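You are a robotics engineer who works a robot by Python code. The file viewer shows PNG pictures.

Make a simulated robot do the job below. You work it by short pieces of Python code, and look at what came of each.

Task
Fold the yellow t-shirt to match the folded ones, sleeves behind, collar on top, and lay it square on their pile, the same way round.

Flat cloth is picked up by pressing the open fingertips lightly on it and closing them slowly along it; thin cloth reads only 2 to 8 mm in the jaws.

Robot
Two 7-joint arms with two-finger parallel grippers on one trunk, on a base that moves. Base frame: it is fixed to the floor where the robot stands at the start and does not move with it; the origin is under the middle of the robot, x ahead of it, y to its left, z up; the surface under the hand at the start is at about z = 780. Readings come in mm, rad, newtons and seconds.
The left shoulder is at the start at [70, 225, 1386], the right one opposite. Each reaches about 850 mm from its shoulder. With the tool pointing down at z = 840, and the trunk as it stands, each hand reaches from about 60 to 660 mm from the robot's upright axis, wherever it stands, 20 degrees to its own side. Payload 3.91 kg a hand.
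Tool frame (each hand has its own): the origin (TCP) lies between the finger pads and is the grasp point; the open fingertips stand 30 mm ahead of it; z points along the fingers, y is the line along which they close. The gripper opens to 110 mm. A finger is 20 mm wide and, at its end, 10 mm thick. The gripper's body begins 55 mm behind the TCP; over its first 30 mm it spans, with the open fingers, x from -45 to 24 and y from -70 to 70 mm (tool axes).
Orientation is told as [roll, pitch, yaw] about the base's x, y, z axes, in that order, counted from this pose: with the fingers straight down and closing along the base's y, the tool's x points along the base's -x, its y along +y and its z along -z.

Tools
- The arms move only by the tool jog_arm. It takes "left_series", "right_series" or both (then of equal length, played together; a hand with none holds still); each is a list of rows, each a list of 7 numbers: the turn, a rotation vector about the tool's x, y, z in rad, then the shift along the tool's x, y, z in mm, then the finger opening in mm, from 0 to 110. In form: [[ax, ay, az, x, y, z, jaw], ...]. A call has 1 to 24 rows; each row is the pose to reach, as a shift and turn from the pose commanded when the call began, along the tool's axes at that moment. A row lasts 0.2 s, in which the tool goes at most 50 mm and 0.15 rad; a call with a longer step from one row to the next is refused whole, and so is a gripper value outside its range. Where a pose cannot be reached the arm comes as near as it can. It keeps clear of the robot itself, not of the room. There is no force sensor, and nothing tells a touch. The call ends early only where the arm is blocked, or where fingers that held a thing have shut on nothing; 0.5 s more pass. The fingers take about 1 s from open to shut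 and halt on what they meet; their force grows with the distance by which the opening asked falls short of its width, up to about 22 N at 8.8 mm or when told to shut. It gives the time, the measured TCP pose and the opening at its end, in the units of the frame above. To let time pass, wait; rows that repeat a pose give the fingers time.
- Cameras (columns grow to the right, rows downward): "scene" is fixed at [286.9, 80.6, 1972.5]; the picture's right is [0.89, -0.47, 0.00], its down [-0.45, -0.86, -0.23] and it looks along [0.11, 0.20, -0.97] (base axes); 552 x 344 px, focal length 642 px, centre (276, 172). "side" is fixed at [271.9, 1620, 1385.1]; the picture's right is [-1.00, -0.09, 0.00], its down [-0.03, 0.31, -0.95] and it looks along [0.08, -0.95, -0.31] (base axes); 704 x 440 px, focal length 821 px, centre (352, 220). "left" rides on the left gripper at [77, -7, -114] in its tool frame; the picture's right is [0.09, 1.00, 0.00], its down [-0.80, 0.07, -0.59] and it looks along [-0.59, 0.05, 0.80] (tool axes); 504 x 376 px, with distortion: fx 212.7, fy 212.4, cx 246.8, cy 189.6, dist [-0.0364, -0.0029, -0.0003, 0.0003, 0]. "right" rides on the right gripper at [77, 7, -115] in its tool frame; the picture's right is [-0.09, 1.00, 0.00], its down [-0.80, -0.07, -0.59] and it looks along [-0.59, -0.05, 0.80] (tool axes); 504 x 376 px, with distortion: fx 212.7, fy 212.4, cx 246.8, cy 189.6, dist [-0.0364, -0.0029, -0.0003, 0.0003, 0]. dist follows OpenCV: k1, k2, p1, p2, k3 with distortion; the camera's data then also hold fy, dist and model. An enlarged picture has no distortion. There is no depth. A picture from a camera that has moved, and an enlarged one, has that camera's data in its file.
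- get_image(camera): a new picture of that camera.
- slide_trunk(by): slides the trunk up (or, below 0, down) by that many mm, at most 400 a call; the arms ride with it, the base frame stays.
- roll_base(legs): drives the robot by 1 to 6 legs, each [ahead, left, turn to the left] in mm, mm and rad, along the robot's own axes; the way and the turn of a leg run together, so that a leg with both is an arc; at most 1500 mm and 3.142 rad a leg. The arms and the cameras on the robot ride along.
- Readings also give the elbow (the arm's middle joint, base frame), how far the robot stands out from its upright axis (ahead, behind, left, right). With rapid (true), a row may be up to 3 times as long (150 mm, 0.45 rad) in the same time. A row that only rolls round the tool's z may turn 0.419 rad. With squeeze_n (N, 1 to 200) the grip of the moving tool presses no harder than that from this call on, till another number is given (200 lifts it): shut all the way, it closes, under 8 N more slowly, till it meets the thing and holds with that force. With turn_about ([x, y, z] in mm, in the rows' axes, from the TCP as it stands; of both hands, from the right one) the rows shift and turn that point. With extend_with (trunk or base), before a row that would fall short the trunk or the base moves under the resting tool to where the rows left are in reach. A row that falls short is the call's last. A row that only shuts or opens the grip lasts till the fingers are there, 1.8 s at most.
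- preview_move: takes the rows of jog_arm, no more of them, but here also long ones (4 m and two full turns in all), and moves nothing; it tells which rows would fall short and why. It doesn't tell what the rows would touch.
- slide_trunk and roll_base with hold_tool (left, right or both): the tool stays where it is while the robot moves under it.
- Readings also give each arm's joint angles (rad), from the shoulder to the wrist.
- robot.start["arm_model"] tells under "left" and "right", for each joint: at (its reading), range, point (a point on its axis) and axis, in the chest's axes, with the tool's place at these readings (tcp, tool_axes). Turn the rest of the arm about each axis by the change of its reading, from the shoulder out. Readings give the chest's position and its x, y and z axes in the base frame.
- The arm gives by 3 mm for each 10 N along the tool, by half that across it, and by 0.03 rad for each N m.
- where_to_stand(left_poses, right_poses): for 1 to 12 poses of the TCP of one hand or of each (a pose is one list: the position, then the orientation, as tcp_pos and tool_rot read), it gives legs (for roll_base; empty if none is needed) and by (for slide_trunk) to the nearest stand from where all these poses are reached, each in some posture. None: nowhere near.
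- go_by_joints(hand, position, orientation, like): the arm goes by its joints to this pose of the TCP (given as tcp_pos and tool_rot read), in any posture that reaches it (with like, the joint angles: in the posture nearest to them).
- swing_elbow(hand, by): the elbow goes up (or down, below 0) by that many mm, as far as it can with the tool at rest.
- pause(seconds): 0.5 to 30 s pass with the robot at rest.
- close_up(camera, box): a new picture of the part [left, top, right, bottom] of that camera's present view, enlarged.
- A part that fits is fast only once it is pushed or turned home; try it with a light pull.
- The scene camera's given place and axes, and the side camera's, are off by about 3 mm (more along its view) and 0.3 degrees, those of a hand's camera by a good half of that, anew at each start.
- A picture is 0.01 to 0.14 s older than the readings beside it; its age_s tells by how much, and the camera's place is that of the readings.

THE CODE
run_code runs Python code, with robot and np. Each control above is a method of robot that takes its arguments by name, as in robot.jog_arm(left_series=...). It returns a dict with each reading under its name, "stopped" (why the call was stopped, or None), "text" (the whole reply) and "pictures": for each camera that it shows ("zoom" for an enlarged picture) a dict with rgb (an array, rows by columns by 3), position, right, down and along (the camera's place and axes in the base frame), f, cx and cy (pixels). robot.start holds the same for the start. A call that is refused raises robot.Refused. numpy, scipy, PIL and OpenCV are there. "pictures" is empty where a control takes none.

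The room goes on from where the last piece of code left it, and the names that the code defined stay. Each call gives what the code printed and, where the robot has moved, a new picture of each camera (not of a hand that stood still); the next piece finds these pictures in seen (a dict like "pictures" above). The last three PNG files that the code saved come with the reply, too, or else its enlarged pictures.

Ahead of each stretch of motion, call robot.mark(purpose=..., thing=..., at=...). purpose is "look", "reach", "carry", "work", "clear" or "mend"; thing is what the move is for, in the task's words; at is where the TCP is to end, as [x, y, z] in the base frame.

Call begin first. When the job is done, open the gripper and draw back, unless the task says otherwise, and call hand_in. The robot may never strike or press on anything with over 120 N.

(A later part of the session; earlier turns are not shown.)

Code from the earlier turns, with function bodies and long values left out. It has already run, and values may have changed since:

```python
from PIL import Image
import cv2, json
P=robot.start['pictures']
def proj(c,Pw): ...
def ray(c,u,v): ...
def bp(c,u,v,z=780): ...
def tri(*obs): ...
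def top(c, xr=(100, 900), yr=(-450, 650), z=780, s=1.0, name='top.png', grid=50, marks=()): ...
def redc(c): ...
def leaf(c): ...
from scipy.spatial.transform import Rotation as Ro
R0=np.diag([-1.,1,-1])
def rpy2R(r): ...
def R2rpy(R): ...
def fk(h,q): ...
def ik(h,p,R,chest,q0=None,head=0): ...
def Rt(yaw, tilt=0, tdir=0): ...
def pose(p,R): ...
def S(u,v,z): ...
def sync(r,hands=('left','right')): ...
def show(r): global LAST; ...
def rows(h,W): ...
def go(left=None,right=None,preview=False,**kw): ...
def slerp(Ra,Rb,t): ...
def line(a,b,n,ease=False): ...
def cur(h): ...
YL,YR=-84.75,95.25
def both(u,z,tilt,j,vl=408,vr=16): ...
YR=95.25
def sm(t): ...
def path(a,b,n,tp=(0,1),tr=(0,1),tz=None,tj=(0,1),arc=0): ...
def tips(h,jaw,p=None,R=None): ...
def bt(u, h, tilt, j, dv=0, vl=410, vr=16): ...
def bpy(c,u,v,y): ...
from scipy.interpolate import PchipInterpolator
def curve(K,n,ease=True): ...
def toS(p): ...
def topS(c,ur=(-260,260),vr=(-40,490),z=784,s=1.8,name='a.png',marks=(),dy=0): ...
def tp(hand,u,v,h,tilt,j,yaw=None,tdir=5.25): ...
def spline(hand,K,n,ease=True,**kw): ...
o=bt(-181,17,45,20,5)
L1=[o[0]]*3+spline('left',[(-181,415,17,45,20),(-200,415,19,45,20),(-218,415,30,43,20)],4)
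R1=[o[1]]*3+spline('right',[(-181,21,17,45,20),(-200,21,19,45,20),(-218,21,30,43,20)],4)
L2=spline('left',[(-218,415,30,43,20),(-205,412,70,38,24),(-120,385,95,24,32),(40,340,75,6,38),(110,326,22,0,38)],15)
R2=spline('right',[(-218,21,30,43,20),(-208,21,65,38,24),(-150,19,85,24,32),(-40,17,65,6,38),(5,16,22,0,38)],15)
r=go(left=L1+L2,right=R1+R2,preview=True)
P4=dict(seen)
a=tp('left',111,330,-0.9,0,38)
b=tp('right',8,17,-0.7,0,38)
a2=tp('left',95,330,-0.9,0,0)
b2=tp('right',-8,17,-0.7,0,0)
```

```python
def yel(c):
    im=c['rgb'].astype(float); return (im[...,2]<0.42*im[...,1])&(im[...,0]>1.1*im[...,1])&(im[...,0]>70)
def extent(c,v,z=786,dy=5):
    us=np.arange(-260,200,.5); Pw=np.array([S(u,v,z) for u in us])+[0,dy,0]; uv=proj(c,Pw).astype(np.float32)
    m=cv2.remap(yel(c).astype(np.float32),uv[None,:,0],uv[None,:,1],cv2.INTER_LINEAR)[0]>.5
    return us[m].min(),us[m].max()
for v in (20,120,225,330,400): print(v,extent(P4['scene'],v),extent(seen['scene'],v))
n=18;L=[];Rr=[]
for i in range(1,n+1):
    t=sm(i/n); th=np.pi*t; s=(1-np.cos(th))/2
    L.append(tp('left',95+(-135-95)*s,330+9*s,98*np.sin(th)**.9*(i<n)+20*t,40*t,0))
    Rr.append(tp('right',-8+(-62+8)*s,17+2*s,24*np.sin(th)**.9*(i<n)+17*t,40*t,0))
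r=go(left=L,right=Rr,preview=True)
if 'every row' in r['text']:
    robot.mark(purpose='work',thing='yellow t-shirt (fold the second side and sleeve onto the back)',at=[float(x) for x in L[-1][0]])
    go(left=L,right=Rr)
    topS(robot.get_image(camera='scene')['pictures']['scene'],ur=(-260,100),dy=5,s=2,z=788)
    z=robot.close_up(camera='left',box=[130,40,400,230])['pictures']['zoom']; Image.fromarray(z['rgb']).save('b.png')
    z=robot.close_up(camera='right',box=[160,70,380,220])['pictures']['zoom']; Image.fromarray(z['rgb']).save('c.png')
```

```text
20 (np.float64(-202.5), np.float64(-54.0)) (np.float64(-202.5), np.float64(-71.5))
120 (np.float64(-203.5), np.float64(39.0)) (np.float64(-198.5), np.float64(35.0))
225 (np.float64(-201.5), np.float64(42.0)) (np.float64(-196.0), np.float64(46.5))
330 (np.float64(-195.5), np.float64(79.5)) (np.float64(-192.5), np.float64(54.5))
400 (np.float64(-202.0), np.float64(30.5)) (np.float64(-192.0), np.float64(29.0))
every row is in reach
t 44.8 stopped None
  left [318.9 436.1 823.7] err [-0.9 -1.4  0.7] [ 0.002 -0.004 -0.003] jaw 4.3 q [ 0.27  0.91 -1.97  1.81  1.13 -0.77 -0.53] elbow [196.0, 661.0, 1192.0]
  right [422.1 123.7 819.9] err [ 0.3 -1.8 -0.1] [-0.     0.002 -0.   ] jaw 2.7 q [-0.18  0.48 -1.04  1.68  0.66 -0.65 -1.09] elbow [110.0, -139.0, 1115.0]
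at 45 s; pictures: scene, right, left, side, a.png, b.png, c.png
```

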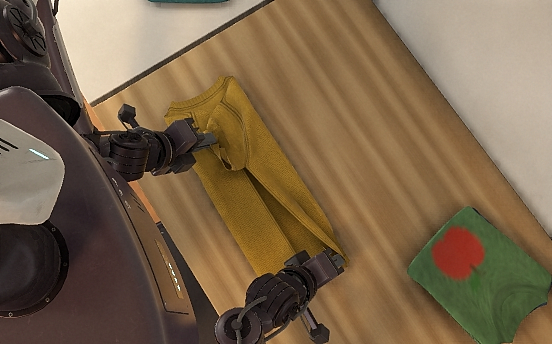

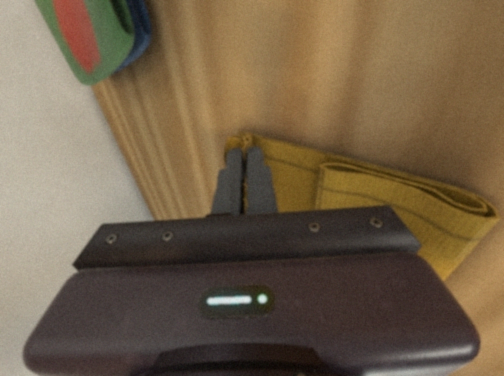

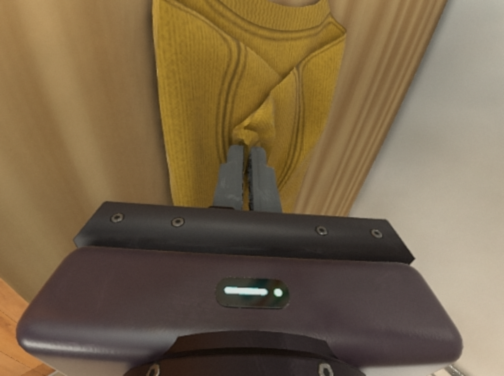

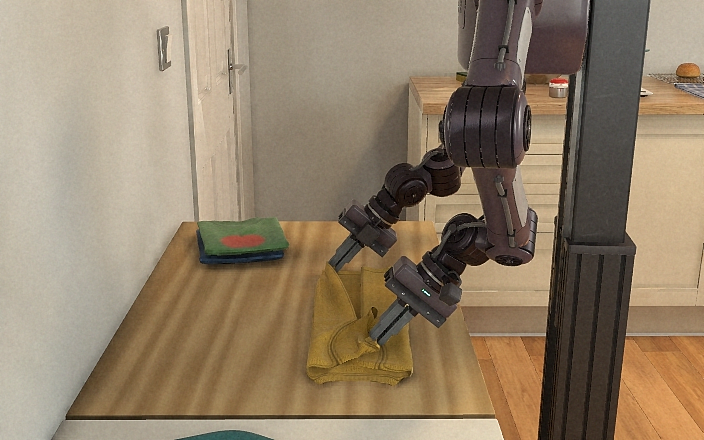

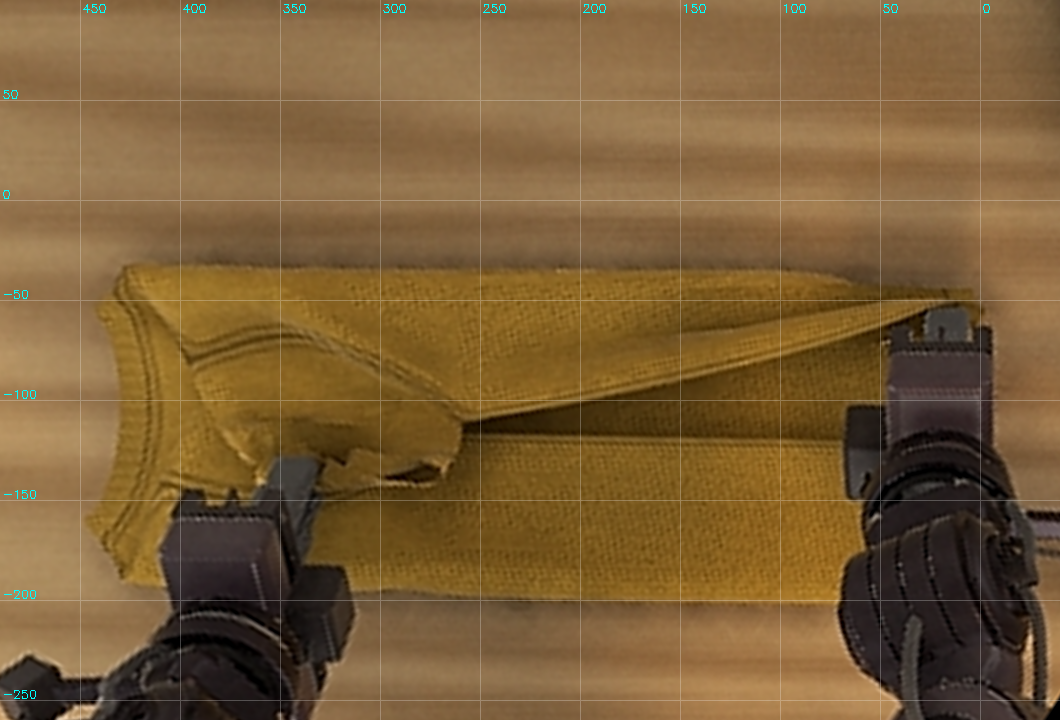

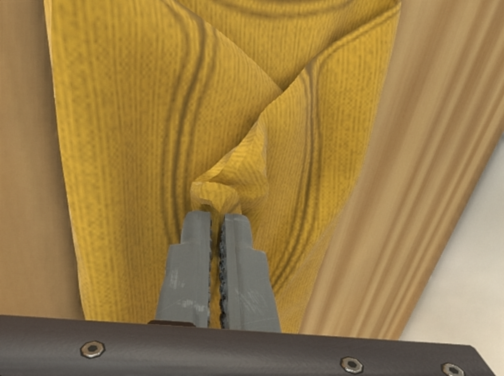

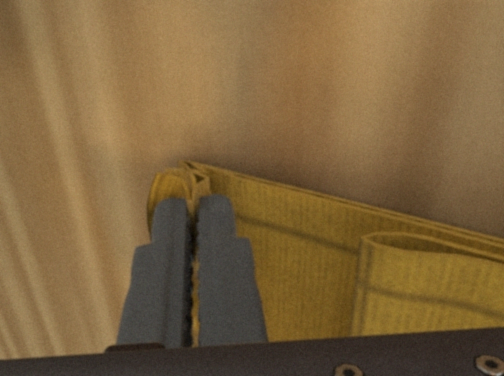

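```python
L=spline('left',[(-135,339,20,40,0),(-126,339,34,40,0),(-113,338,30,40,0)],5)
Rr=spline('right',[(-62,19,17,40,0),(-60,19,20,40,0),(-57,19,18,40,0)],5)
go(left=L,right=Rr)
sc=robot.get_image(camera='scene')['pictures']['scene']
topS(sc,ur=(-260,100),dy=5,s=2,z=788)
for v in (80,120,225,280,420): print(v,extent(sc,v,788))
```

```text
t 46.8 stopped None
  left [341.3 436.6 834.3] err [-0.5 -1.9  1.3] [ 0.002 -0.002 -0.003] jaw 4.2 q [ 0.31  0.94 -1.94  1.85  1.06 -0.8  -0.52] elbow [202.0, 668.0, 1201.0]
  right [426.2 124.4 821.5] err [-0.6 -1.5  0.5] [-0.     0.003 -0.   ] jaw 2.7 q [-0.18  0.48 -1.04  1.68  0.66 -0.66 -1.09] elbow [112.0, -138.0, 1114.0]
80 (np.float64(-199.0), np.float64(-35.5))
120 (np.float64(-199.0), np.float64(-33.5))
225 (np.float64(-196.0), np.float64(-34.5))
280 (np.float64(-192.0), np.float64(-34.0))
420 (np.float64(-188.0), np.float64(-33.0))
at 47 s; pictures: scene, right, left, side, a.png
```

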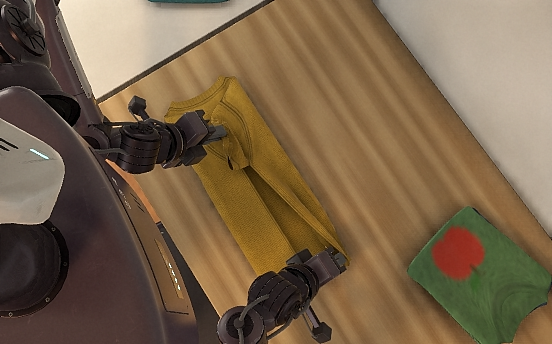

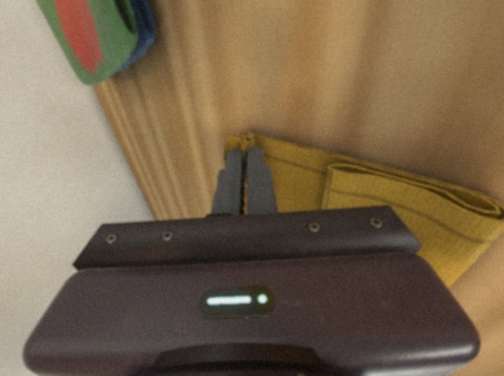

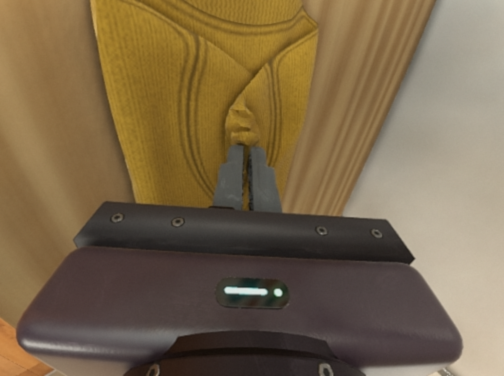

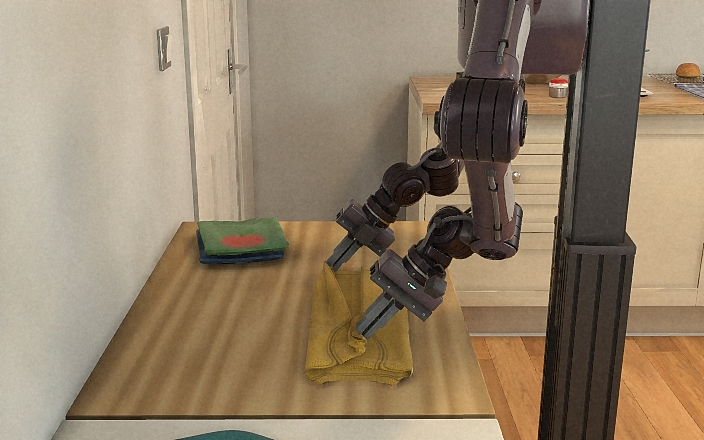

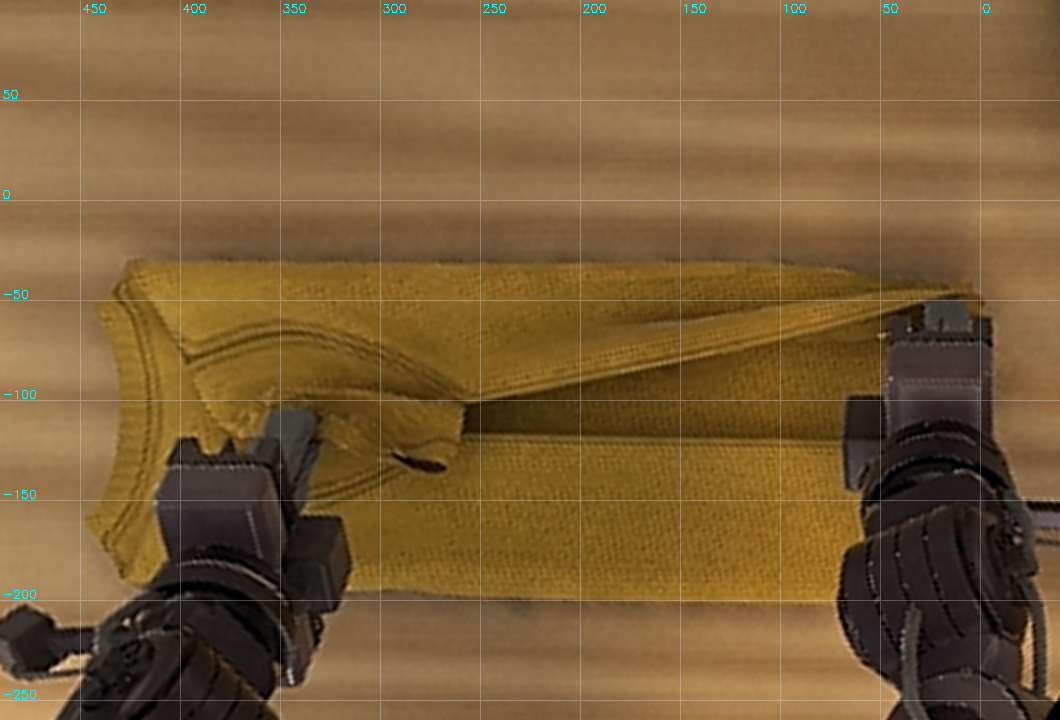

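```python
L=spline('left',[(-113,338,30,40,0),(-124,338,24,40,0),(-133,338,20,40,0)],3,ease=False)
Rr=spline('right',[(-57,19,18,40,0),(-59,19,17,40,0),(-60,19,16,40,0)],3,ease=False)
L+= [tp('left',-134,338,23,40,22)]*3; Rr+=[tp('right',-61,19,19,40,22)]*3
go(left=L,right=Rr)
L=spline('left',[(-134,338,23,40,22),(-160,338,27,38,24),(-185,338,42,34,26),(-190,335,85,25,30)],8)
Rr=spline('right',[(-61,19,19,40,22),(-88,19,22,38,24),(-115,19,38,34,26),(-150,17,80,25,30)],8)
r=go(left=L,right=Rr,preview=True)
if 'every row' in r['text']:
    robot.mark(purpose='clear',thing='yellow t-shirt (second fold)',at=[float(x) for x in L[-1][0]])
    go(left=L,right=Rr)
    sc=robot.get_image(camera='scene')['pictures']['scene']
    topS(sc,ur=(-260,100),dy=5,s=2,z=788)
    z=robot.close_up(camera='side',box=[250,250,470,400])['pictures']['zoom']; Image.fromarray(z['rgb']).save('b.png')
```

```text
t 48.1 stopped None
  left [320.6 435.4 826.8] err [-0.3 -1.2  0.8] [ 0.002  0.    -0.003] jaw 22.3 q [ 0.29  0.91 -1.99  1.82  1.13 -0.78 -0.53] elbow [199.0, 662.0, 1194.0]
  right [422.3 124.4 822.6] err [-0.5 -1.2  0.6] [-0.002  0.003 -0.002] jaw 21.6 q [-0.18  0.48 -1.04  1.69  0.67 -0.66 -1.1 ] elbow [110.0, -139.0, 1115.0]
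every row is in reach
t 50.7 stopped None
  left [271.5 427.1 893.4] err [-0.5 -1.9  1.2] [ 0.002 -0.001  0.002] jaw 29.8 q [ 0.3   1.14 -1.97  2.22  0.95 -0.96 -0.56] elbow [185.0, 700.0, 1247.0]
  right [339.5 114.6 887.3] err [-1.4 -1.4  0.1] [0.002 0.001 0.003] jaw 29.5 q [-0.31  0.62 -1.07  2.07  0.8  -1.02 -1.26] elbow [81.0, -175.0, 1141.1]
at 51 s; pictures: scene, right, left, side, a.png, b.png
```

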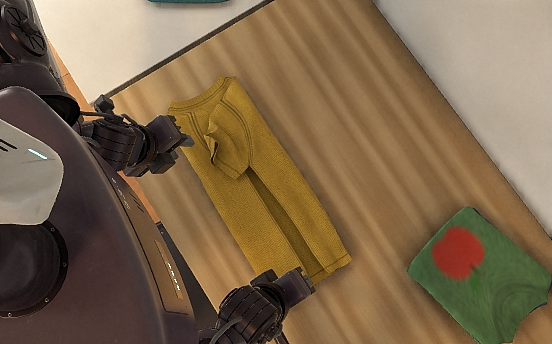

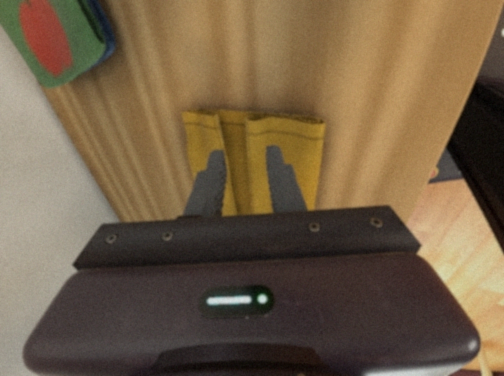

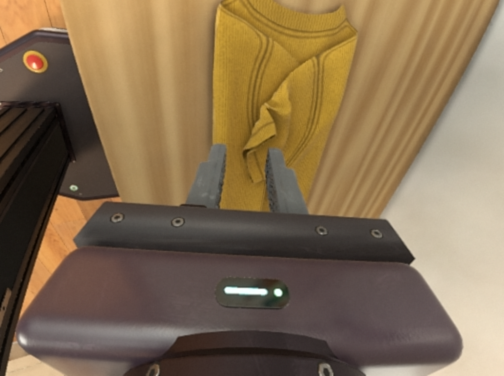

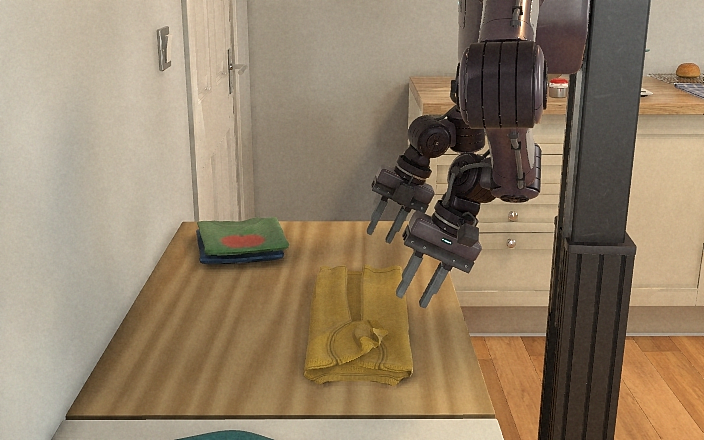

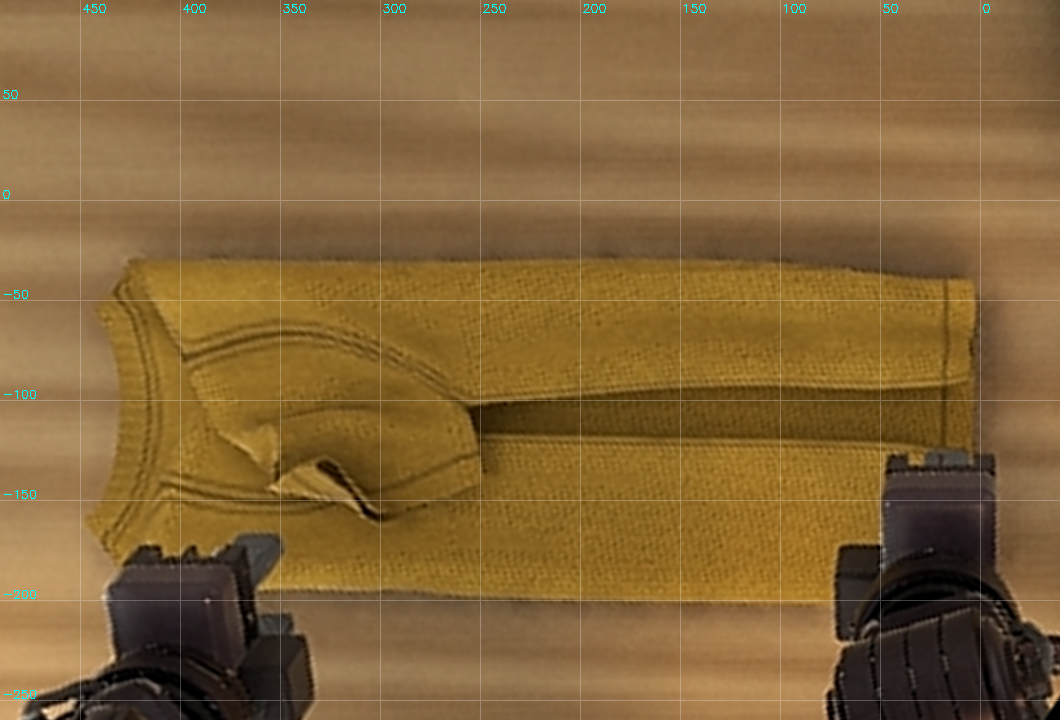

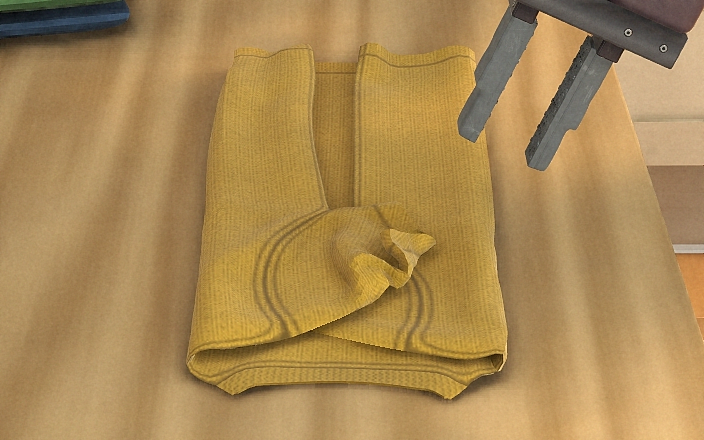

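```python
P5=dict(seen)
za=robot.close_up(camera='left',box=[205,60,335,200])['pictures']['zoom']
zb=robot.close_up(camera='side',box=[320,305,420,370])['pictures']['zoom']
zc=robot.close_up(camera='scene',box=[175,100,275,190])['pictures']['zoom']
```

```text
at 51 s; pictures: 067_zoom.png, 068_zoom.png, 069_zoom.png
```

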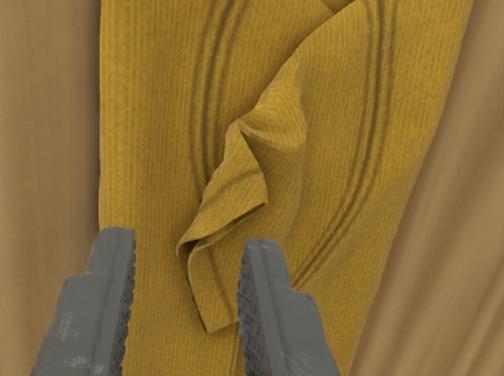

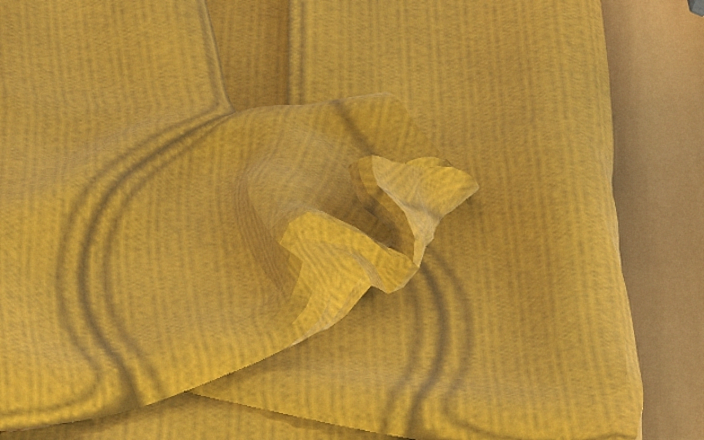

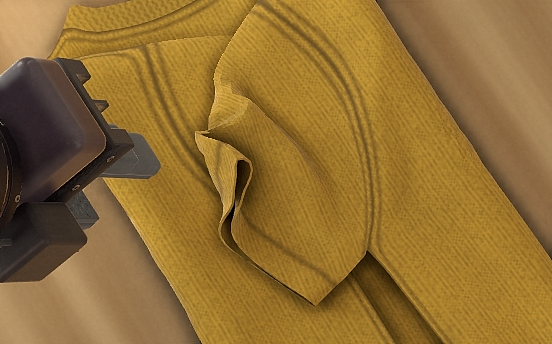

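```python
def T(*o):
    p,e=tri(*o); return toS(p).round(1),round(p[2]-780,1),e
print('tip',T((za,267,204),(zb,372,157),(zc,250,162)))
print('kink',T((za,232,124),(zb,417,266),(zc,195,132)))
print('bend',T((za,178,245),(zb,479,186),(zc,222,235)))
print('low corner',T((za,207,333),(zb,385,93),(zc,318,305)))
print('armpit',T((zb,230,112),(zc,368,252)))
print('buckle',T((za,303,140),(zb,300,213),(zc,245,100)))
print('cross',T((za,335,13),(zb,188,392),(zc,228,38)))
```

```text
tip (array([-130.9,  324.9]), np.float64(34.2), [0.6, 1.5, 1.3])
kink (array([-143.2,  354.8]), np.float64(21.2), [1.6, 1.1, 1.4])
bend (array([-159.8,  303.9]), np.float64(17.1), [1.4, 1.0, 1.0])
low corner (array([-138.5,  249.7]), np.float64(15.2), [0.8, 0.9, 0.3])
armpit (array([-101.4,  258.8]), np.float64(14.9), [2.3, 2.3])
buckle (array([-115.8,  351.3]), np.float64(32.6), [2.5, 0.8, 2.0])
cross (array([-95.9, 392.1]), np.float64(7.9), [1.6, 6.8, 6.8])
at 51 s; pictures: none, as the robot has not moved
```

```python
def hp(u,v,h,lean,tilt,j,yaw=4.0,off=(0,0,0)):
    # fingertips at (u,v,h); jaws close along the strip; lean>0: fingers point away from me; tilt>0: fingers point toward +v
    Rz=Ro.from_euler('z',np.radians(yaw)).as_matrix()
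    R=Rz@Ro.from_euler('x',np.radians(tilt)).as_matrix()@Ro.from_euler('y',-np.radians(lean)).as_matrix()@R0
    return (S(u,v,780+h)-R[:,2]*30+np.array(off),R,j)
print(hp(0,0,0,30,0,0)[1][:,2],hp(0,0,0,0,30,0)[1][:,2])
def pv(L,Rr):
    r=robot.preview_move(left_series=rows('left',L),right_series=rows('right',Rr)); return r['text']
def seq(lf,ln,D,tend,off=(0,0,0),du=0):
    L=[hp(-90,338,45,20,0,16),hp(-195,338,20,20,0,16),hp(-100,200,90,10,0,30)]
    Rr=[hp(-180,10,90,ln,0,30)]*3
    for v,h,t,k in [(28,40,0,0),(28,4,0,0),(28-D,25,0,1),(90-D,130,0,1),(225-D,170,tend*.3,1),(350-D,110,tend*.7,1),(410-D,30,tend,1),(400-D,80,tend/2,1),(250-D,60,10,1),(250-D,8,12,1),(250-D,260,0,1)]:
        L.append(hp(-62+du*k,v,h,lf,t,30,off=off)); Rr.append(hp(-181+du*k,v,h,ln,t,30,off=off))
    return L,Rr
for lf,ln,D,tend,du in [(0,30,110,-20,0),(0,30,110,0,30),(0,35,140,-20,30),(-5,25,130,-20,30),(0,40,130,-30,40)]:
    print(lf,ln,D,tend,du,pv(*seq(lf,ln,D,tend,du=du)))
```

```text
[ 0.49878203  0.03487824 -0.8660254 ] [-0.03487824  0.49878203 -0.8660254 ]
0 30 110 -20 0 left hand would fall short: row 6, 7, 14 (row 6: the arm would meet the robot's body; short by 62.0 mm and 0.0 rad; another posture of the arm reaches the last pose; with extend_with the robot looks for a place from which the rows are in reach)
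right hand would fall short: row 8, 9, 10, 11, 12, 14 (row 8: the arm would meet the robot's body; short by 57.0 mm and 0.035 rad; no clear posture reaches the last pose from here; it does with the base -71.0 mm ahead and 71.0 to the left; with extend_with the robot looks for a place from which the rows are in reach)
0 30 110 0 30 left hand would fall short: row 6, 7, 14 (row 6: the arm would meet the robot's body; short by 68.0 mm and 0.0 rad; another posture of the arm reaches the last pose; with extend_with the robot looks for a place from which the rows are in reach)
right hand would fall short: row 10, 11, 14 (row 10: the arm would meet the robot's body; short by 37.0 mm and 0.0 rad; no clear posture reaches the last pose from here; it does with the base -71.0 mm ahead and 71.0 to the left; with extend_with the robot looks for a place from which the rows are in reach)
0 35 140 -20 30 left hand would fall short: row 6, 7, 14 (row 6: the arm would meet the robot's body; short by 97.0 mm and 0.0 rad; another posture of the arm reaches the last pose; with extend_with the robot looks for a place from which the rows are in reach)
right hand would fall short: row 8, 9, 10, 11, 12, 14 (row 8: the arm would meet the robot's body; short by 36.0 mm and 0.017 rad; no clear posture reaches the last pose from here; it does with the base -71.0 mm ahead and 71.0 to the left; with extend_with the robot looks for a place from which the rows are in reach)
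-5 25 130 -20 30 left hand would fall short: row 6, 7, 14 (row 6: the arm would meet the robot's body; short by 98.0 mm and 0.0 rad; another posture of the arm reaches the last pose; with extend_with the robot looks for a place from which the rows are in reach)
right hand would fall short: row 10, 11, 14 (row 10: the arm would meet the robot's body; short by 68.0 mm and 0.07 rad; no clear posture reaches the last pose from here; it does with the base -100.0 mm ahead and 0.0 to the left; it does with the tool turned by [0.471, 0.035, 0.227] rad about the base axes; with extend_with the robot looks for a place from which the rows are in reach)
0 40 130 -30 40 left hand would fall short: row 6, 7, 14 (row 6: the arm would meet the robot's body; short by 90.0 mm and 0.0 rad; another posture of the arm reaches the last pose; with extend_with the robot looks for a place from which the rows are in reach)
right hand would fall short: row 9, 10, 11, 12, 14 (row 9: the arm would meet the robot's body; short by 93.0 mm and 0.14 rad; no clear posture reaches the last pose from here; it does with the base -71.0 mm ahead and 71.0 to the left; it does with the tool turned by [0.314, -0.349, 0.244] rad about the base axes; with extend_with the robot looks for a place from which the rows are in reach)
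at 51 s; pictures: scene, side
```

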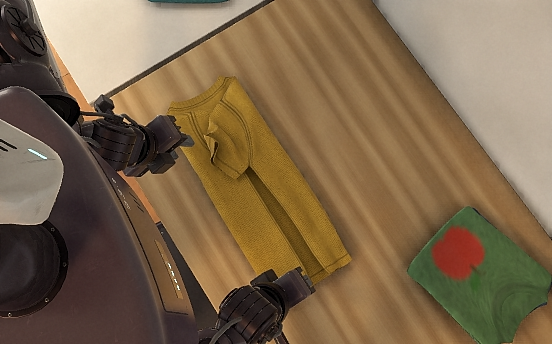

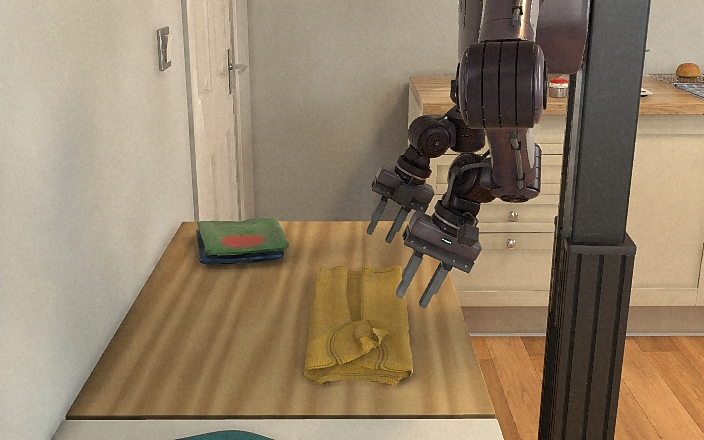

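```python
import re
def short(t): return ' | '.join(re.findall(r'(left|right) hand would fall short: row ([0-9, ]+)\(row \d+: ([^;]*);[^;]*',t) and [f'{a} {b}{c}' for a,b,c in re.findall(r'(left|right) hand would fall short: row ([0-9, ]+)\(row \d+: ([^;]*;[^;]*)',t)] or [t[:40]])
def seq2(lf,ln,tend,base,D=0,hh=260):
    off=(81-base[0],213-base[1],0)
    L=[hp(-100,200,90,10,0,30)]; Rr=[hp(-180,10,90,ln,0,30)]
    for v,h,t in [(28,40,0),(28,4,0),(28-D,25,0),(90-D,130,0),(225-D,170,tend*.3),(350-D,110,tend*.7),(410-D,30,tend),(400-D,80,tend/2),(250-D,60,10),(250-D,8,12),(250-D,hh,0)]:
        L.append(hp(-62,v,h,lf,t,30,off=off)); Rr.append(hp(-181,v,h,ln,t,30,off=off))
    return L,Rr
for base in [(0,320),(-50,320),(-100,320),(-50,350),(-100,350)]:
    for lf,ln,tend in [(0,30,-20),(10,40,-20),(0,30,0)]:
        print(base,lf,ln,tend,short(pv(*seq2(lf,ln,tend,base))))
```

```text
(0, 320) 0 30 -20 left 2, 3, 4, 5, 12 the arm would meet the robot's body; short by 116.0 mm and 0.07 rad | right 8, 9, 12 the arm would meet the robot's body; short by 80.0 mm and 0.087 rad
(0, 320) 10 40 -20 left 2, 3, 4, 5, 12 the arm would meet the robot's body; short by 93.0 mm and 0.0 rad | right 7, 8, 9, 10, 12 the arm would meet the robot's body; short by 83.0 mm and 0.087 rad
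(0, 320) 0 30 0 left 2, 3, 4, 5, 12 the arm would meet the robot's body; short by 116.0 mm and 0.07 rad | right 8 the arm would meet the robot's body; short by 13.0 mm and 0.0 rad
(-50, 320) 0 30 -20 left 2, 3, 4, 5 the arm would meet the robot's body; short by 142.0 mm and 0.07 rad | right 8, 9 the arm would meet the robot's body; short by 77.0 mm and 0.087 rad
(-50, 320) 10 40 -20 left 2, 3, 4, 5 the arm would meet the robot's body; short by 120.0 mm and 0.0 rad | right 8, 9 the arm would meet the robot's body; short by 91.0 mm and 0.087 rad
(-50, 320) 0 30 0 left 2, 3, 4, 5 the arm would meet the robot's body; short by 142.0 mm and 0.07 rad | right 8 the arm would meet the robot's body; short by 13.0 mm and 0.0 rad
(-100, 320) 0 30 -20 left 2, 3, 4, 5, 11 the arm would meet the robot's body; short by 171.0 mm and 0.087 rad | right 8, 9 the arm would meet the robot's body; short by 80.0 mm and 0.087 rad
(-100, 320) 10 40 -20 left 2, 3, 4, 5 the arm would meet the robot's body; short by 148.0 mm and 0.0 rad | right 8, 9 the arm would meet the robot's body; short by 80.0 mm and 0.087 rad
(-100, 320) 0 30 0 left 2, 3, 4, 5, 6, 7, 12 the arm would meet the robot's body; short by 171.0 mm and 0.087 rad | right 7, 8, 12 the arm would meet the other arm; short by 55.0 mm and 0.0 rad
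(-50, 350) 0 30 -20 left 2, 3, 4, 5 the arm would meet the robot's body; short by 164.0 mm and 0.087 rad | right 8, 9 the arm would meet the robot's body; short by 46.0 mm and 0.052 rad
(-50, 350) 10 40 -20 left 2, 3, 4, 5 the arm would meet the robot's body; short by 143.0 mm and 0.0 rad | right 8, 9 the arm would meet the robot's body; short by 64.0 mm and 0.07 rad
(-50, 350) 0 30 0 left 2, 3, 4, 5, 6, 7, 8, 9, 10, 12 the arm would meet the robot's body; short by 164.0 mm and 0.087 rad
(-100, 350) 0 30 -20 left 2, 3, 4, 5, 6, 11, 12 the arm would meet the robot's body; short by 192.0 mm and 0.087 rad | right 8, 9 the arm would meet the robot's body; short by 46.0 mm and 0.052 rad
(-100, 350) 10 40 -20 left 2, 3, 4, 5 the arm would meet the robot's body; short by 170.0 mm and 0.0 rad | right 8, 9 the arm would meet the robot's body; short by 44.0 mm and 0.052 rad
(-100, 350) 0 30 0 left 2, 3, 4, 5, 6, 11, 12 the arm would meet the robot's body; short by 192.0 mm and 0.087 rad
at 51 s; pictures: scene, side
```

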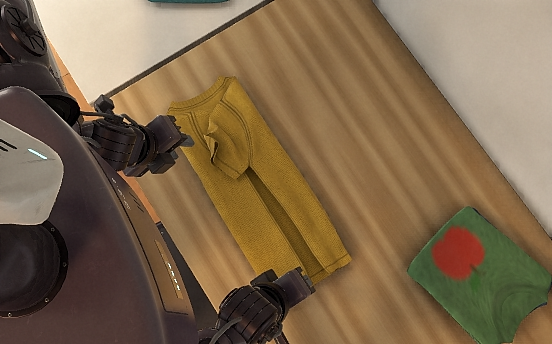

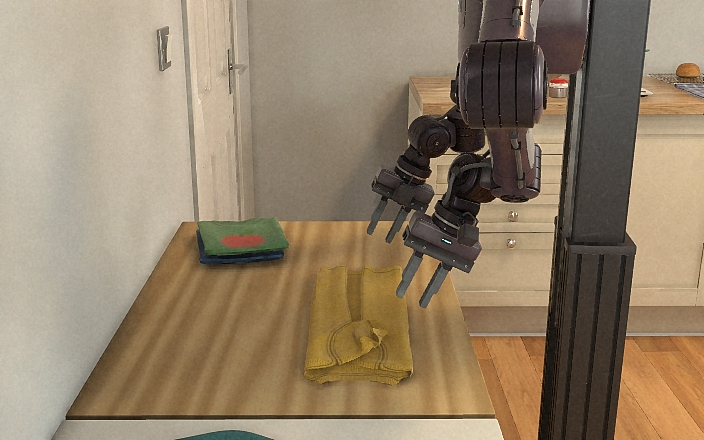

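```python
def hq(u,v,h,lean,tilt,j,flip=False,**kw):
    p,R,j=hp(u,v,h,lean,tilt,j,**kw)
    return (p,R@np.diag([-1.,-1,1]) if flip else R,j)
def seq3(lf,ln,tend,base,dz,flip,hh=240):
    off=(81-base[0],213-base[1],dz)
    L=[hp(-100,250,90+dz/2,10,0,30,yaw=-90 if flip else 4)]; Rr=[hp(-150,10,90+dz/2,ln,0,30)]
    for v,h,t in [(28,40,0),(28,4,0),(90,130,0),(225,170,tend*.3),(350,110,tend*.7),(410,30,tend),(400,80,tend/2),(250,60,10),(250,8,12),(250,hh,0)]:
        L.append(hq(-60,v,h,lf,t,30,flip,off=off)); Rr.append(hq(-183,v,h,ln,t,30,off=off))
    return L,Rr
for dz in (150,250):
  for base in [(40,310),(-20,310)]:
    for lf,ln,tend,flip in [(0,30,0,False),(0,15,0,True),(10,25,0,True)]:
        print(dz,base,lf,ln,tend,flip,short(pv(*seq3(lf,ln,tend,base,dz,flip))))
```

```text
150 (40, 310) 0 30 0 False left 2, 3, 4, 5, 6, 7, 8, 9, 10, 11 the arm would meet the robot's body; short by 92.0 mm and 0.052 rad | right 4, 5, 6, 7, 8, 9, 10, 11 joint 4, 5 at its end (1 is at the shoulder); short by 78.0 mm and 0.0 rad
150 (40, 310) 0 15 0 True left 2, 3 the arm would meet the robot's body; short by 6.0 mm and 0.035 rad | right 4, 5, 6, 7, 8, 9, 10, 11 the arm would meet the robot's body; short by 83.0 mm and 0.0 rad
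150 (40, 310) 10 25 0 True left 3 the arm would meet the robot's body; short by 36.0 mm and 0.0 rad | right 4, 5, 6, 7, 8, 9, 10, 11 joint 4 at its end (1 is at the shoulder); short by 89.0 mm and 0.0 rad
150 (-20, 310) 0 30 0 False left 2, 3, 4, 5, 6, 7, 8, 9, 11 the arm would meet the robot's body; short by 120.0 mm and 0.07 rad | right 4, 5, 6, 7, 8, 9, 11 joint 4, 5 at its end (1 is at the shoulder); short by 21.0 mm and 0.0 rad
150 (-20, 310) 0 15 0 True left 2, 3, 4 the arm would meet the robot's body; short by 22.0 mm and 0.087 rad | right 4, 5, 6, 7, 8, 11 the arm would meet the robot's body; short by 35.0 mm and 0.0 rad
150 (-20, 310) 10 25 0 True left 2, 3 the arm would meet the robot's body; short by 11.0 mm and 0.052 rad | right 4, 5, 6, 7, 8, 9, 11 the arm would meet the robot's body; short by 18.0 mm and 0.0 rad
250 (40, 310) 0 30 0 False left 2, 3, 4, 5, 6, 7, 8, 9, 10, 11 joint 6 at its end (1 is at the shoulder); short by 204.0 mm and 0.105 rad | right 1, 2, 3, 4, 5, 6, 7, 8, 9, 10, 11 the arm would meet the robot's body; short by 16.0 mm and 0.192 rad
250 (40, 310) 0 15 0 True right 2, 3, 4, 5, 6, 7, 8, 9, 10, 11 joint 4 at its end (1 is at the shoulder); short by 96.0 mm and 0.0 rad
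250 (40, 310) 10 25 0 True right 1, 2, 3, 4, 5, 6, 7, 8, 9, 10, 11 the arm would meet the robot's body; short by 21.0 mm and 0.244 rad
250 (-20, 310) 0 30 0 False left 2, 3, 4, 5, 6, 7, 8, 9, 10, 11 joint 6 at its end (1 is at the shoulder); short by 211.0 mm and 0.122 rad | right 1, 2, 3, 4, 5, 6, 7, 8, 9, 10, 11 the arm would meet the robot's body; short by 16.0 mm and 0.192 rad
250 (-20, 310) 0 15 0 True left 2, 3 the arm would meet the robot's body; short by 11.0 mm and 0.052 rad | right 2, 3, 4, 5, 6, 7, 8, 9, 10, 11 the arm would meet the robot's body; short by 82.0 mm and 0.0 rad
250 (-20, 310) 10 25 0 True left 2, 3 the arm would meet the robot's body; short by 11.0 mm and 0.052 rad | right 1, 2, 3, 4, 5, 6, 7, 8, 9, 10, 11 the arm would meet the robot's body; short by 21.0 mm and 0.244 rad
at 51 s; pictures: scene, side
```

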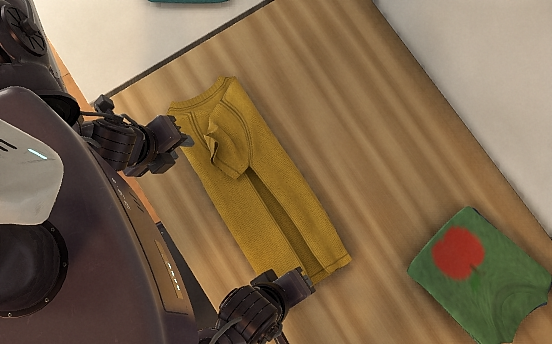

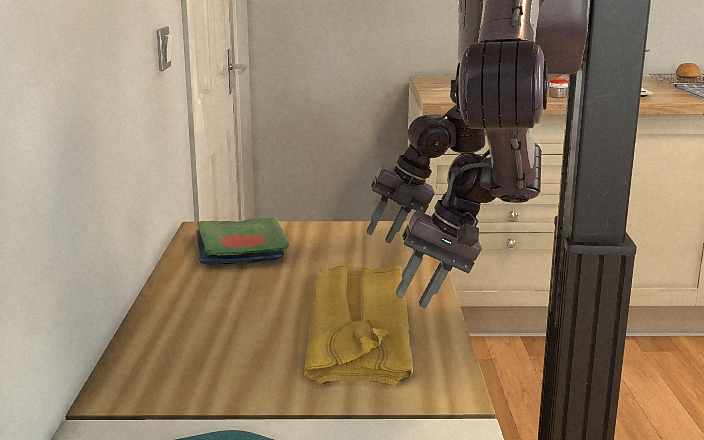

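```python
def firstbad(t,h):
    m=re.search(h+r' hand would fall short: row (\d+)',t); return int(m.group(1)) if m else None
for dz in (0,70,130):
  for bx in (81,20,-40):
    out=[]
    off=(81-bx,0,dz)
    for lf in (0,12):
        vs=[100,50,0,-25,-50,-75,-100,-125,-150]
        L=[hp(-100,250,90+dz/2,10,0,30,yaw=-90)]+[hq(-60,v,10,lf,0,30,True,off=off) for v in vs]
        k=firstbad(robot.preview_move(left_series=rows('left',L))['text'],'left')
        out.append(('L',lf,None if k is None else (round(S(-60,vs[max(k-3,0)],0)[1]-213),k)))
    for ln,t in ((10,0),(22,0),(15,-20)):
        vs=[50,150,200,225,250,275,300,325,350,375]
        Rr=[hq(-183,v,30,ln,t*(v>100),30,off=off) for v in vs]
        k=firstbad(robot.preview_move(right_series=rows('right',Rr))['text'],'right')
        out.append(('R',ln,t,None if k is None else (round(S(-183,vs[max(k-2,0)],0)[1]-213),k)))
    print(dz,bx,out)
```

```text
0 81 [('L', 0, (-104, 5)), ('L', 12, (-5, 3)), ('R', 10, 0, (133, 6)), ('R', 22, 0, (108, 5)), ('R', 15, -20, (34, 3))]
0 20 [('L', 0, (-55, 4)), ('L', 12, (-104, 5)), ('R', 10, 0, (158, 7)), ('R', 22, 0, (133, 6)), ('R', 15, -20, (83, 4))]
0 -40 [('L', 0, (-55, 4)), ('L', 12, (-55, 4)), ('R', 10, 0, (133, 6)), ('R', 22, 0, (158, 7)), ('R', 15, -20, (83, 4))]
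70 81 [('L', 0, (-154, 7)), ('L', 12, (-154, 7)), ('R', 10, 0, (158, 7)), ('R', 22, 0, (133, 6)), ('R', 15, -20, (34, 3))]
70 20 [('L', 0, (-129, 6)), ('L', 12, (-129, 6)), ('R', 10, 0, (158, 7)), ('R', 22, 0, (158, 7)), ('R', 15, -20, (108, 5))]
70 -40 [('L', 0, (-55, 4)), ('L', 12, (-129, 6)), ('R', 10, 0, (133, 6)), ('R', 22, 0, (183, 8)), ('R', 15, -20, (83, 4))]
130 81 [('L', 0, (-154, 7)), ('L', 12, (-154, 7)), ('R', 10, 0, (133, 6)), ('R', 22, 0, (108, 5)), ('R', 15, -20, (-66, 2))]
130 20 [('L', 0, (-129, 6)), ('L', 12, (-154, 7)), ('R', 10, 0, (158, 7)), ('R', 22, 0, (158, 7)), ('R', 15, -20, (108, 5))]
130 -40 [('L', 0, (-104, 5)), ('L', 12, (-129, 6)), ('R', 10, 0, (133, 6)), ('R', 22, 0, (183, 8)), ('R', 15, -20, (108, 5))]
at 51 s; pictures: scene, side
```

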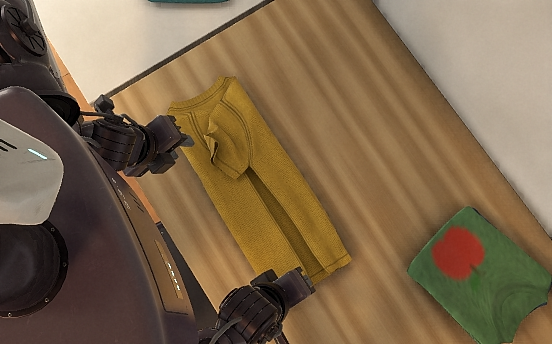

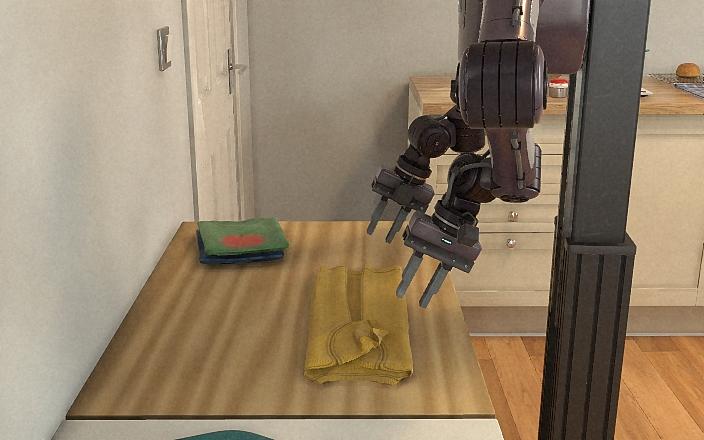

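```python
F=np.array([620.,83]);YP=17.5;Aa=np.array([np.sin(np.radians(YP)),-np.cos(np.radians(YP))]);Ww=np.array([np.cos(np.radians(YP)),np.sin(np.radians(YP))])
def pp(w,a,h,lean,tilt,j,flip=False,yaw=None,off=(0,0,0)):
    u,v=toS(F+w*Ww+a*Aa); return hq(u,v,h,lean,tilt,j,flip,yaw=YP if yaw is None else yaw,off=off)
for lf,ln,flip in ((20,32,True),(5,32,False),(15,40,False)):
    Lp=[pp(58,235,250,lf,0,0,flip),pp(58,120,150,lf,-15,0,flip),pp(58,20,52,lf,-30,0,flip)]
    Rp=[pp(-58,235,250,ln,0,0),pp(-58,120,150,ln,-15,0),pp(-58,20,52,ln,-30,0)]
    print(lf,ln,flip,robot.where_to_stand(left_poses=[pose(*a[:2]) for a in Lp],right_poses=[pose(*a[:2]) for a in Rp])['text'])
def seq4(lf,ln,tend,base,dz,flip,H=240,vend=190):
    off=(81-base[0],213-base[1],dz)
    L=[hp(-100,250,90+dz/2,10,0,30,yaw=-90 if flip else 4)]; Rr=[hp(-150,10,90+dz/2,ln,0,30)]
    for v,h,t in [(28,40,0),(28,4,0),(40,130,0),(35,H,0),(120,150,tend*.5),(vend,35,tend),(vend+20,80,tend/2),(30,60,10),(25,8,12),(40,230,0)]:
        L.append(hq(-60,v,h,lf,t,30,flip,off=off)); Rr.append(hq(-183,v,h,ln,t,30,off=off))
    return L,Rr
for dz in (0,60):
  for base in [(81,213),(20,200)]:
    for lf,ln,tend,flip in [(0,30,-20,False),(0,15,-20,True),(10,25,-20,True)]:
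        print(dz,base,lf,ln,tend,flip,short(pv(*seq4(lf,ln,tend,base,dz,flip))))
```

```text
20 32 True legs: [[75.0, -75.0, 0.0], [0.0, 0.0, -0.524]]
by: -100.0
5 32 False legs: [[75.0, -75.0, 0.0], [0.0, 0.0, -0.524]]
by: -100.0
15 40 False legs: [[75.0, -75.0, 0.0], [0.0, 0.0, -0.524]]
by: -100.0
0 (81, 213) 0 30 -20 False left 5, 7, 9, 10, 11 joint 6 at its end (1 is at the shoulder); short by 10.0 mm and 0.0 rad | right 5, 6, 7, 11 the arm would meet the robot's body; short by 61.0 mm and 0.0 rad
0 (81, 213) 0 15 -20 True left 10 the arm would meet the robot's body; short by 33.0 mm and 0.017 rad | right 5, 6, 11 the arm would meet the robot's body; short by 61.0 mm and 0.0 rad
0 (81, 213) 10 25 -20 True left 10 the arm would meet the robot's body; short by 21.0 mm and 0.017 rad | right 5, 6, 11 the arm would meet the robot's body; short by 61.0 mm and 0.0 rad
0 (20, 200) 0 30 -20 False left 4, 5, 10, 11 the arm would meet the robot's body; short by 73.0 mm and 0.0 rad | right 5, 11 the arm would meet the robot's body; short by 24.0 mm and 0.0 rad
0 (20, 200) 0 15 -20 True left 10 the arm would meet the robot's body; short by 44.0 mm and 0.035 rad
0 (20, 200) 10 25 -20 True left 10 the arm would meet the robot's body; short by 18.0 mm and 0.017 rad | right 5, 11 the arm would meet the robot's body; short by 31.0 mm and 0.0 rad
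60 (81, 213) 0 30 -20 False left 5, 6, 7, 10, 11 joint 6 at its end (1 is at the shoulder); short by 71.0 mm and 0.0 rad | right 4, 5, 6, 7, 9, 10, 11 the arm would meet the robot's body; short by 13.0 mm and 0.0 rad
60 (81, 213) 0 15 -20 True right 4, 5, 6, 11 the arm would meet the robot's body; short by 11.0 mm and 0.0 rad
60 (81, 213) 10 25 -20 True right 4, 5, 6, 11 the arm would meet the robot's body; short by 11.0 mm and 0.0 rad
60 (20, 200) 0 30 -20 False left 2, 3, 4, 5, 6, 7, 9, 10, 11 the arm would meet the robot's body; short by 12.0 mm and 0.017 rad | right 5, 6, 7, 11 the arm would meet the robot's body; short by 86.0 mm and 0.0 rad
60 (20, 200) 0 15 -20 True left 10 the arm would meet the robot's body; short by 9.0 mm and 0.0 rad | right 5, 11 the arm would meet the robot's body; short by 57.0 mm and 0.0 rad
60 (20, 200) 10 25 -20 True right 5, 6, 11 the arm would meet the robot's body; short by 86.0 mm and 0.0 rad
at 51 s; pictures: scene, side
```

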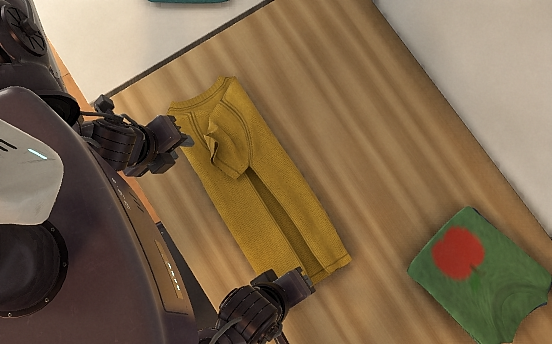

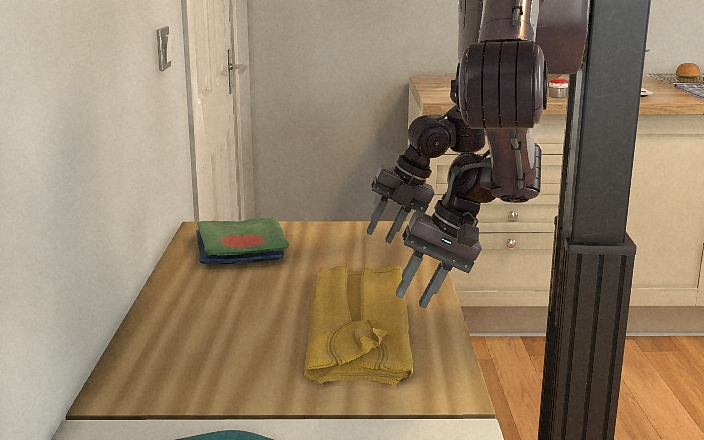

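```python
def virt(W,base,dz=0):
    bx,by,bh=LAST['robot x, y, heading']; Rv=Ro.from_euler('z',bh-np.radians(base[2])).as_matrix()
    return [(Rv@(p-np.array([base[0],base[1],0]))+np.array([bx,by,dz]),Rv@R,j) for p,R,j in W]
for dz in (0,40):
  for base in [(20,185),(-10,185),(-10,165),(-40,175)]:
    for lf,ln,tend,flip in [(0,15,-25,True),(12,24,-25,True)]:
        print(dz,base,lf,ln,tend,flip,short(pv(*seq4(lf,ln,tend,base,dz,flip))))
print('pile')
for dz in (0,60,100):
  for base in [(156,138,-30),(190,130,-25),(190,110,-15)]:
    L0=[hp(-100,250,90,10,0,30,yaw=-90),hq(-20,80,150,12,0,0,True)]; R0_=[hp(-150,10,90,24,0,30),hq(-140,80,150,24,0,0)]
    Lp=[pp(56,120,270,25,0,0,True),pp(56,235,250,25,0,0,True),pp(56,120,150,20,-15,0,True),pp(56,20,52,12,-30,0,True),pp(56,-20,80,12,-30,0,True)]
    Rp=[pp(-56,120,270,37,0,0),pp(-56,235,250,37,0,0),pp(-56,120,150,32,-15,0),pp(-56,20,52,24,-30,0),pp(-56,-20,80,24,-30,0)]
    print(dz,base,short(pv(L0+virt(Lp,base,dz),R0_+virt(Rp,base,dz))))
```

```text
0 (20, 185) 0 15 -25 True left 10 the arm would meet the robot's body; short by 25.0 mm and 0.017 rad | right 7 the arm would meet the robot's body; short by 19.0 mm and 0.035 rad
0 (20, 185) 12 24 -25 True right 5, 7 the arm would meet the robot's body; short by 11.0 mm and 0.0 rad
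0 (-10, 185) 0 15 -25 True left 10 the arm would meet the robot's body; short by 44.0 mm and 0.035 rad | right 7, 8 the arm would meet the robot's body; short by 24.0 mm and 0.035 rad
0 (-10, 185) 12 24 -25 True left 10 the arm would meet the robot's body; short by 8.0 mm and 0.0 rad | right 7 the arm would meet the robot's body; short by 12.0 mm and 0.017 rad
0 (-10, 165) 0 15 -25 True left 10 the arm would meet the robot's body; short by 23.0 mm and 0.017 rad | right 7, 8 the arm would meet the robot's body; short by 44.0 mm and 0.07 rad
0 (-10, 165) 12 24 -25 True right 7, 8 the arm would meet the robot's body; short by 33.0 mm and 0.052 rad
0 (-40, 175) 0 15 -25 True left 9, 10, 11 the arm would meet the robot's body; short by 5.0 mm and 0.017 rad | right 7, 8 the arm would meet the robot's body; short by 39.0 mm and 0.07 rad
0 (-40, 175) 12 24 -25 True left 10 the arm would meet the robot's body; short by 12.0 mm and 0.0 rad | right 7, 8 the arm would meet the robot's body; short by 23.0 mm and 0.035 rad
40 (20, 185) 0 15 -25 True right 7, 11 the arm would meet the robot's body; short by 10.0 mm and 0.017 rad
40 (20, 185) 12 24 -25 True right 5, 6, 7, 11 the arm would meet the robot's body; short by 69.0 mm and 0.0 rad
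40 (-10, 185) 0 15 -25 True left 10 the arm would meet the robot's body; short by 23.0 mm and 0.017 rad | right 7 the arm would meet the robot's body; short by 20.0 mm and 0.035 rad
40 (-10, 185) 12 24 -25 True every row is in reach
40 (-10, 165) 0 15 -25 True right 7, 8 the arm would meet the robot's body; short by 37.0 mm and 0.052 rad
40 (-10, 165) 12 24 -25 True right 7, 8 the arm would meet the robot's body; short by 20.0 mm and 0.035 rad
40 (-40, 175) 0 15 -25 True left 10, 11 the arm would meet the robot's body; short by 35.0 mm and 0.017 rad | right 7, 8 the arm would meet the robot's body; short by 29.0 mm and 0.052 rad
40 (-40, 175) 12 24 -25 True right 7 the arm would meet the robot's body; short by 12.0 mm and 0.017 rad
pile
0 (156, 138, -30) right 3 the arm would meet the robot's body; short by 21.0 mm and 0.07 rad
0 (190, 130, -25) right 3 the arm would meet the robot's body; short by 10.0 mm and 0.035 rad
0 (190, 110, -15) left 4 the arm would meet the robot's body; short by 19.0 mm and 0.0 rad | right 4 the arm would meet the robot's body; short by 115.0 mm and 0.0 rad
60 (156, 138, -30) right 3, 4, 5, 6 the arm would meet the robot's body; short by 24.0 mm and 0.07 rad
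60 (190, 130, -25) right 5, 6, 7 the arm would meet the robot's body; short by 138.0 mm and 0.244 rad
60 (190, 110, -15) left 4 the arm would meet the robot's body; short by 19.0 mm and 0.0 rad | right 4, 5, 6, 7 the arm would meet the robot's body; short by 46.0 mm and 0.0 rad
100 (156, 138, -30) right 4, 5, 6, 7 the arm would meet the robot's body; short by 114.0 mm and 0.0 rad
100 (190, 130, -25) right 3, 4, 5 the arm would meet the robot's body; short by 47.0 mm and 0.122 rad
100 (190, 110, -15) left 4 the arm would meet the robot's body; short by 19.0 mm and 0.0 rad | right 3, 4, 5 the arm would meet the robot's body; short by 34.0 mm and 0.07 rad
at 51 s; pictures: scene, side
```

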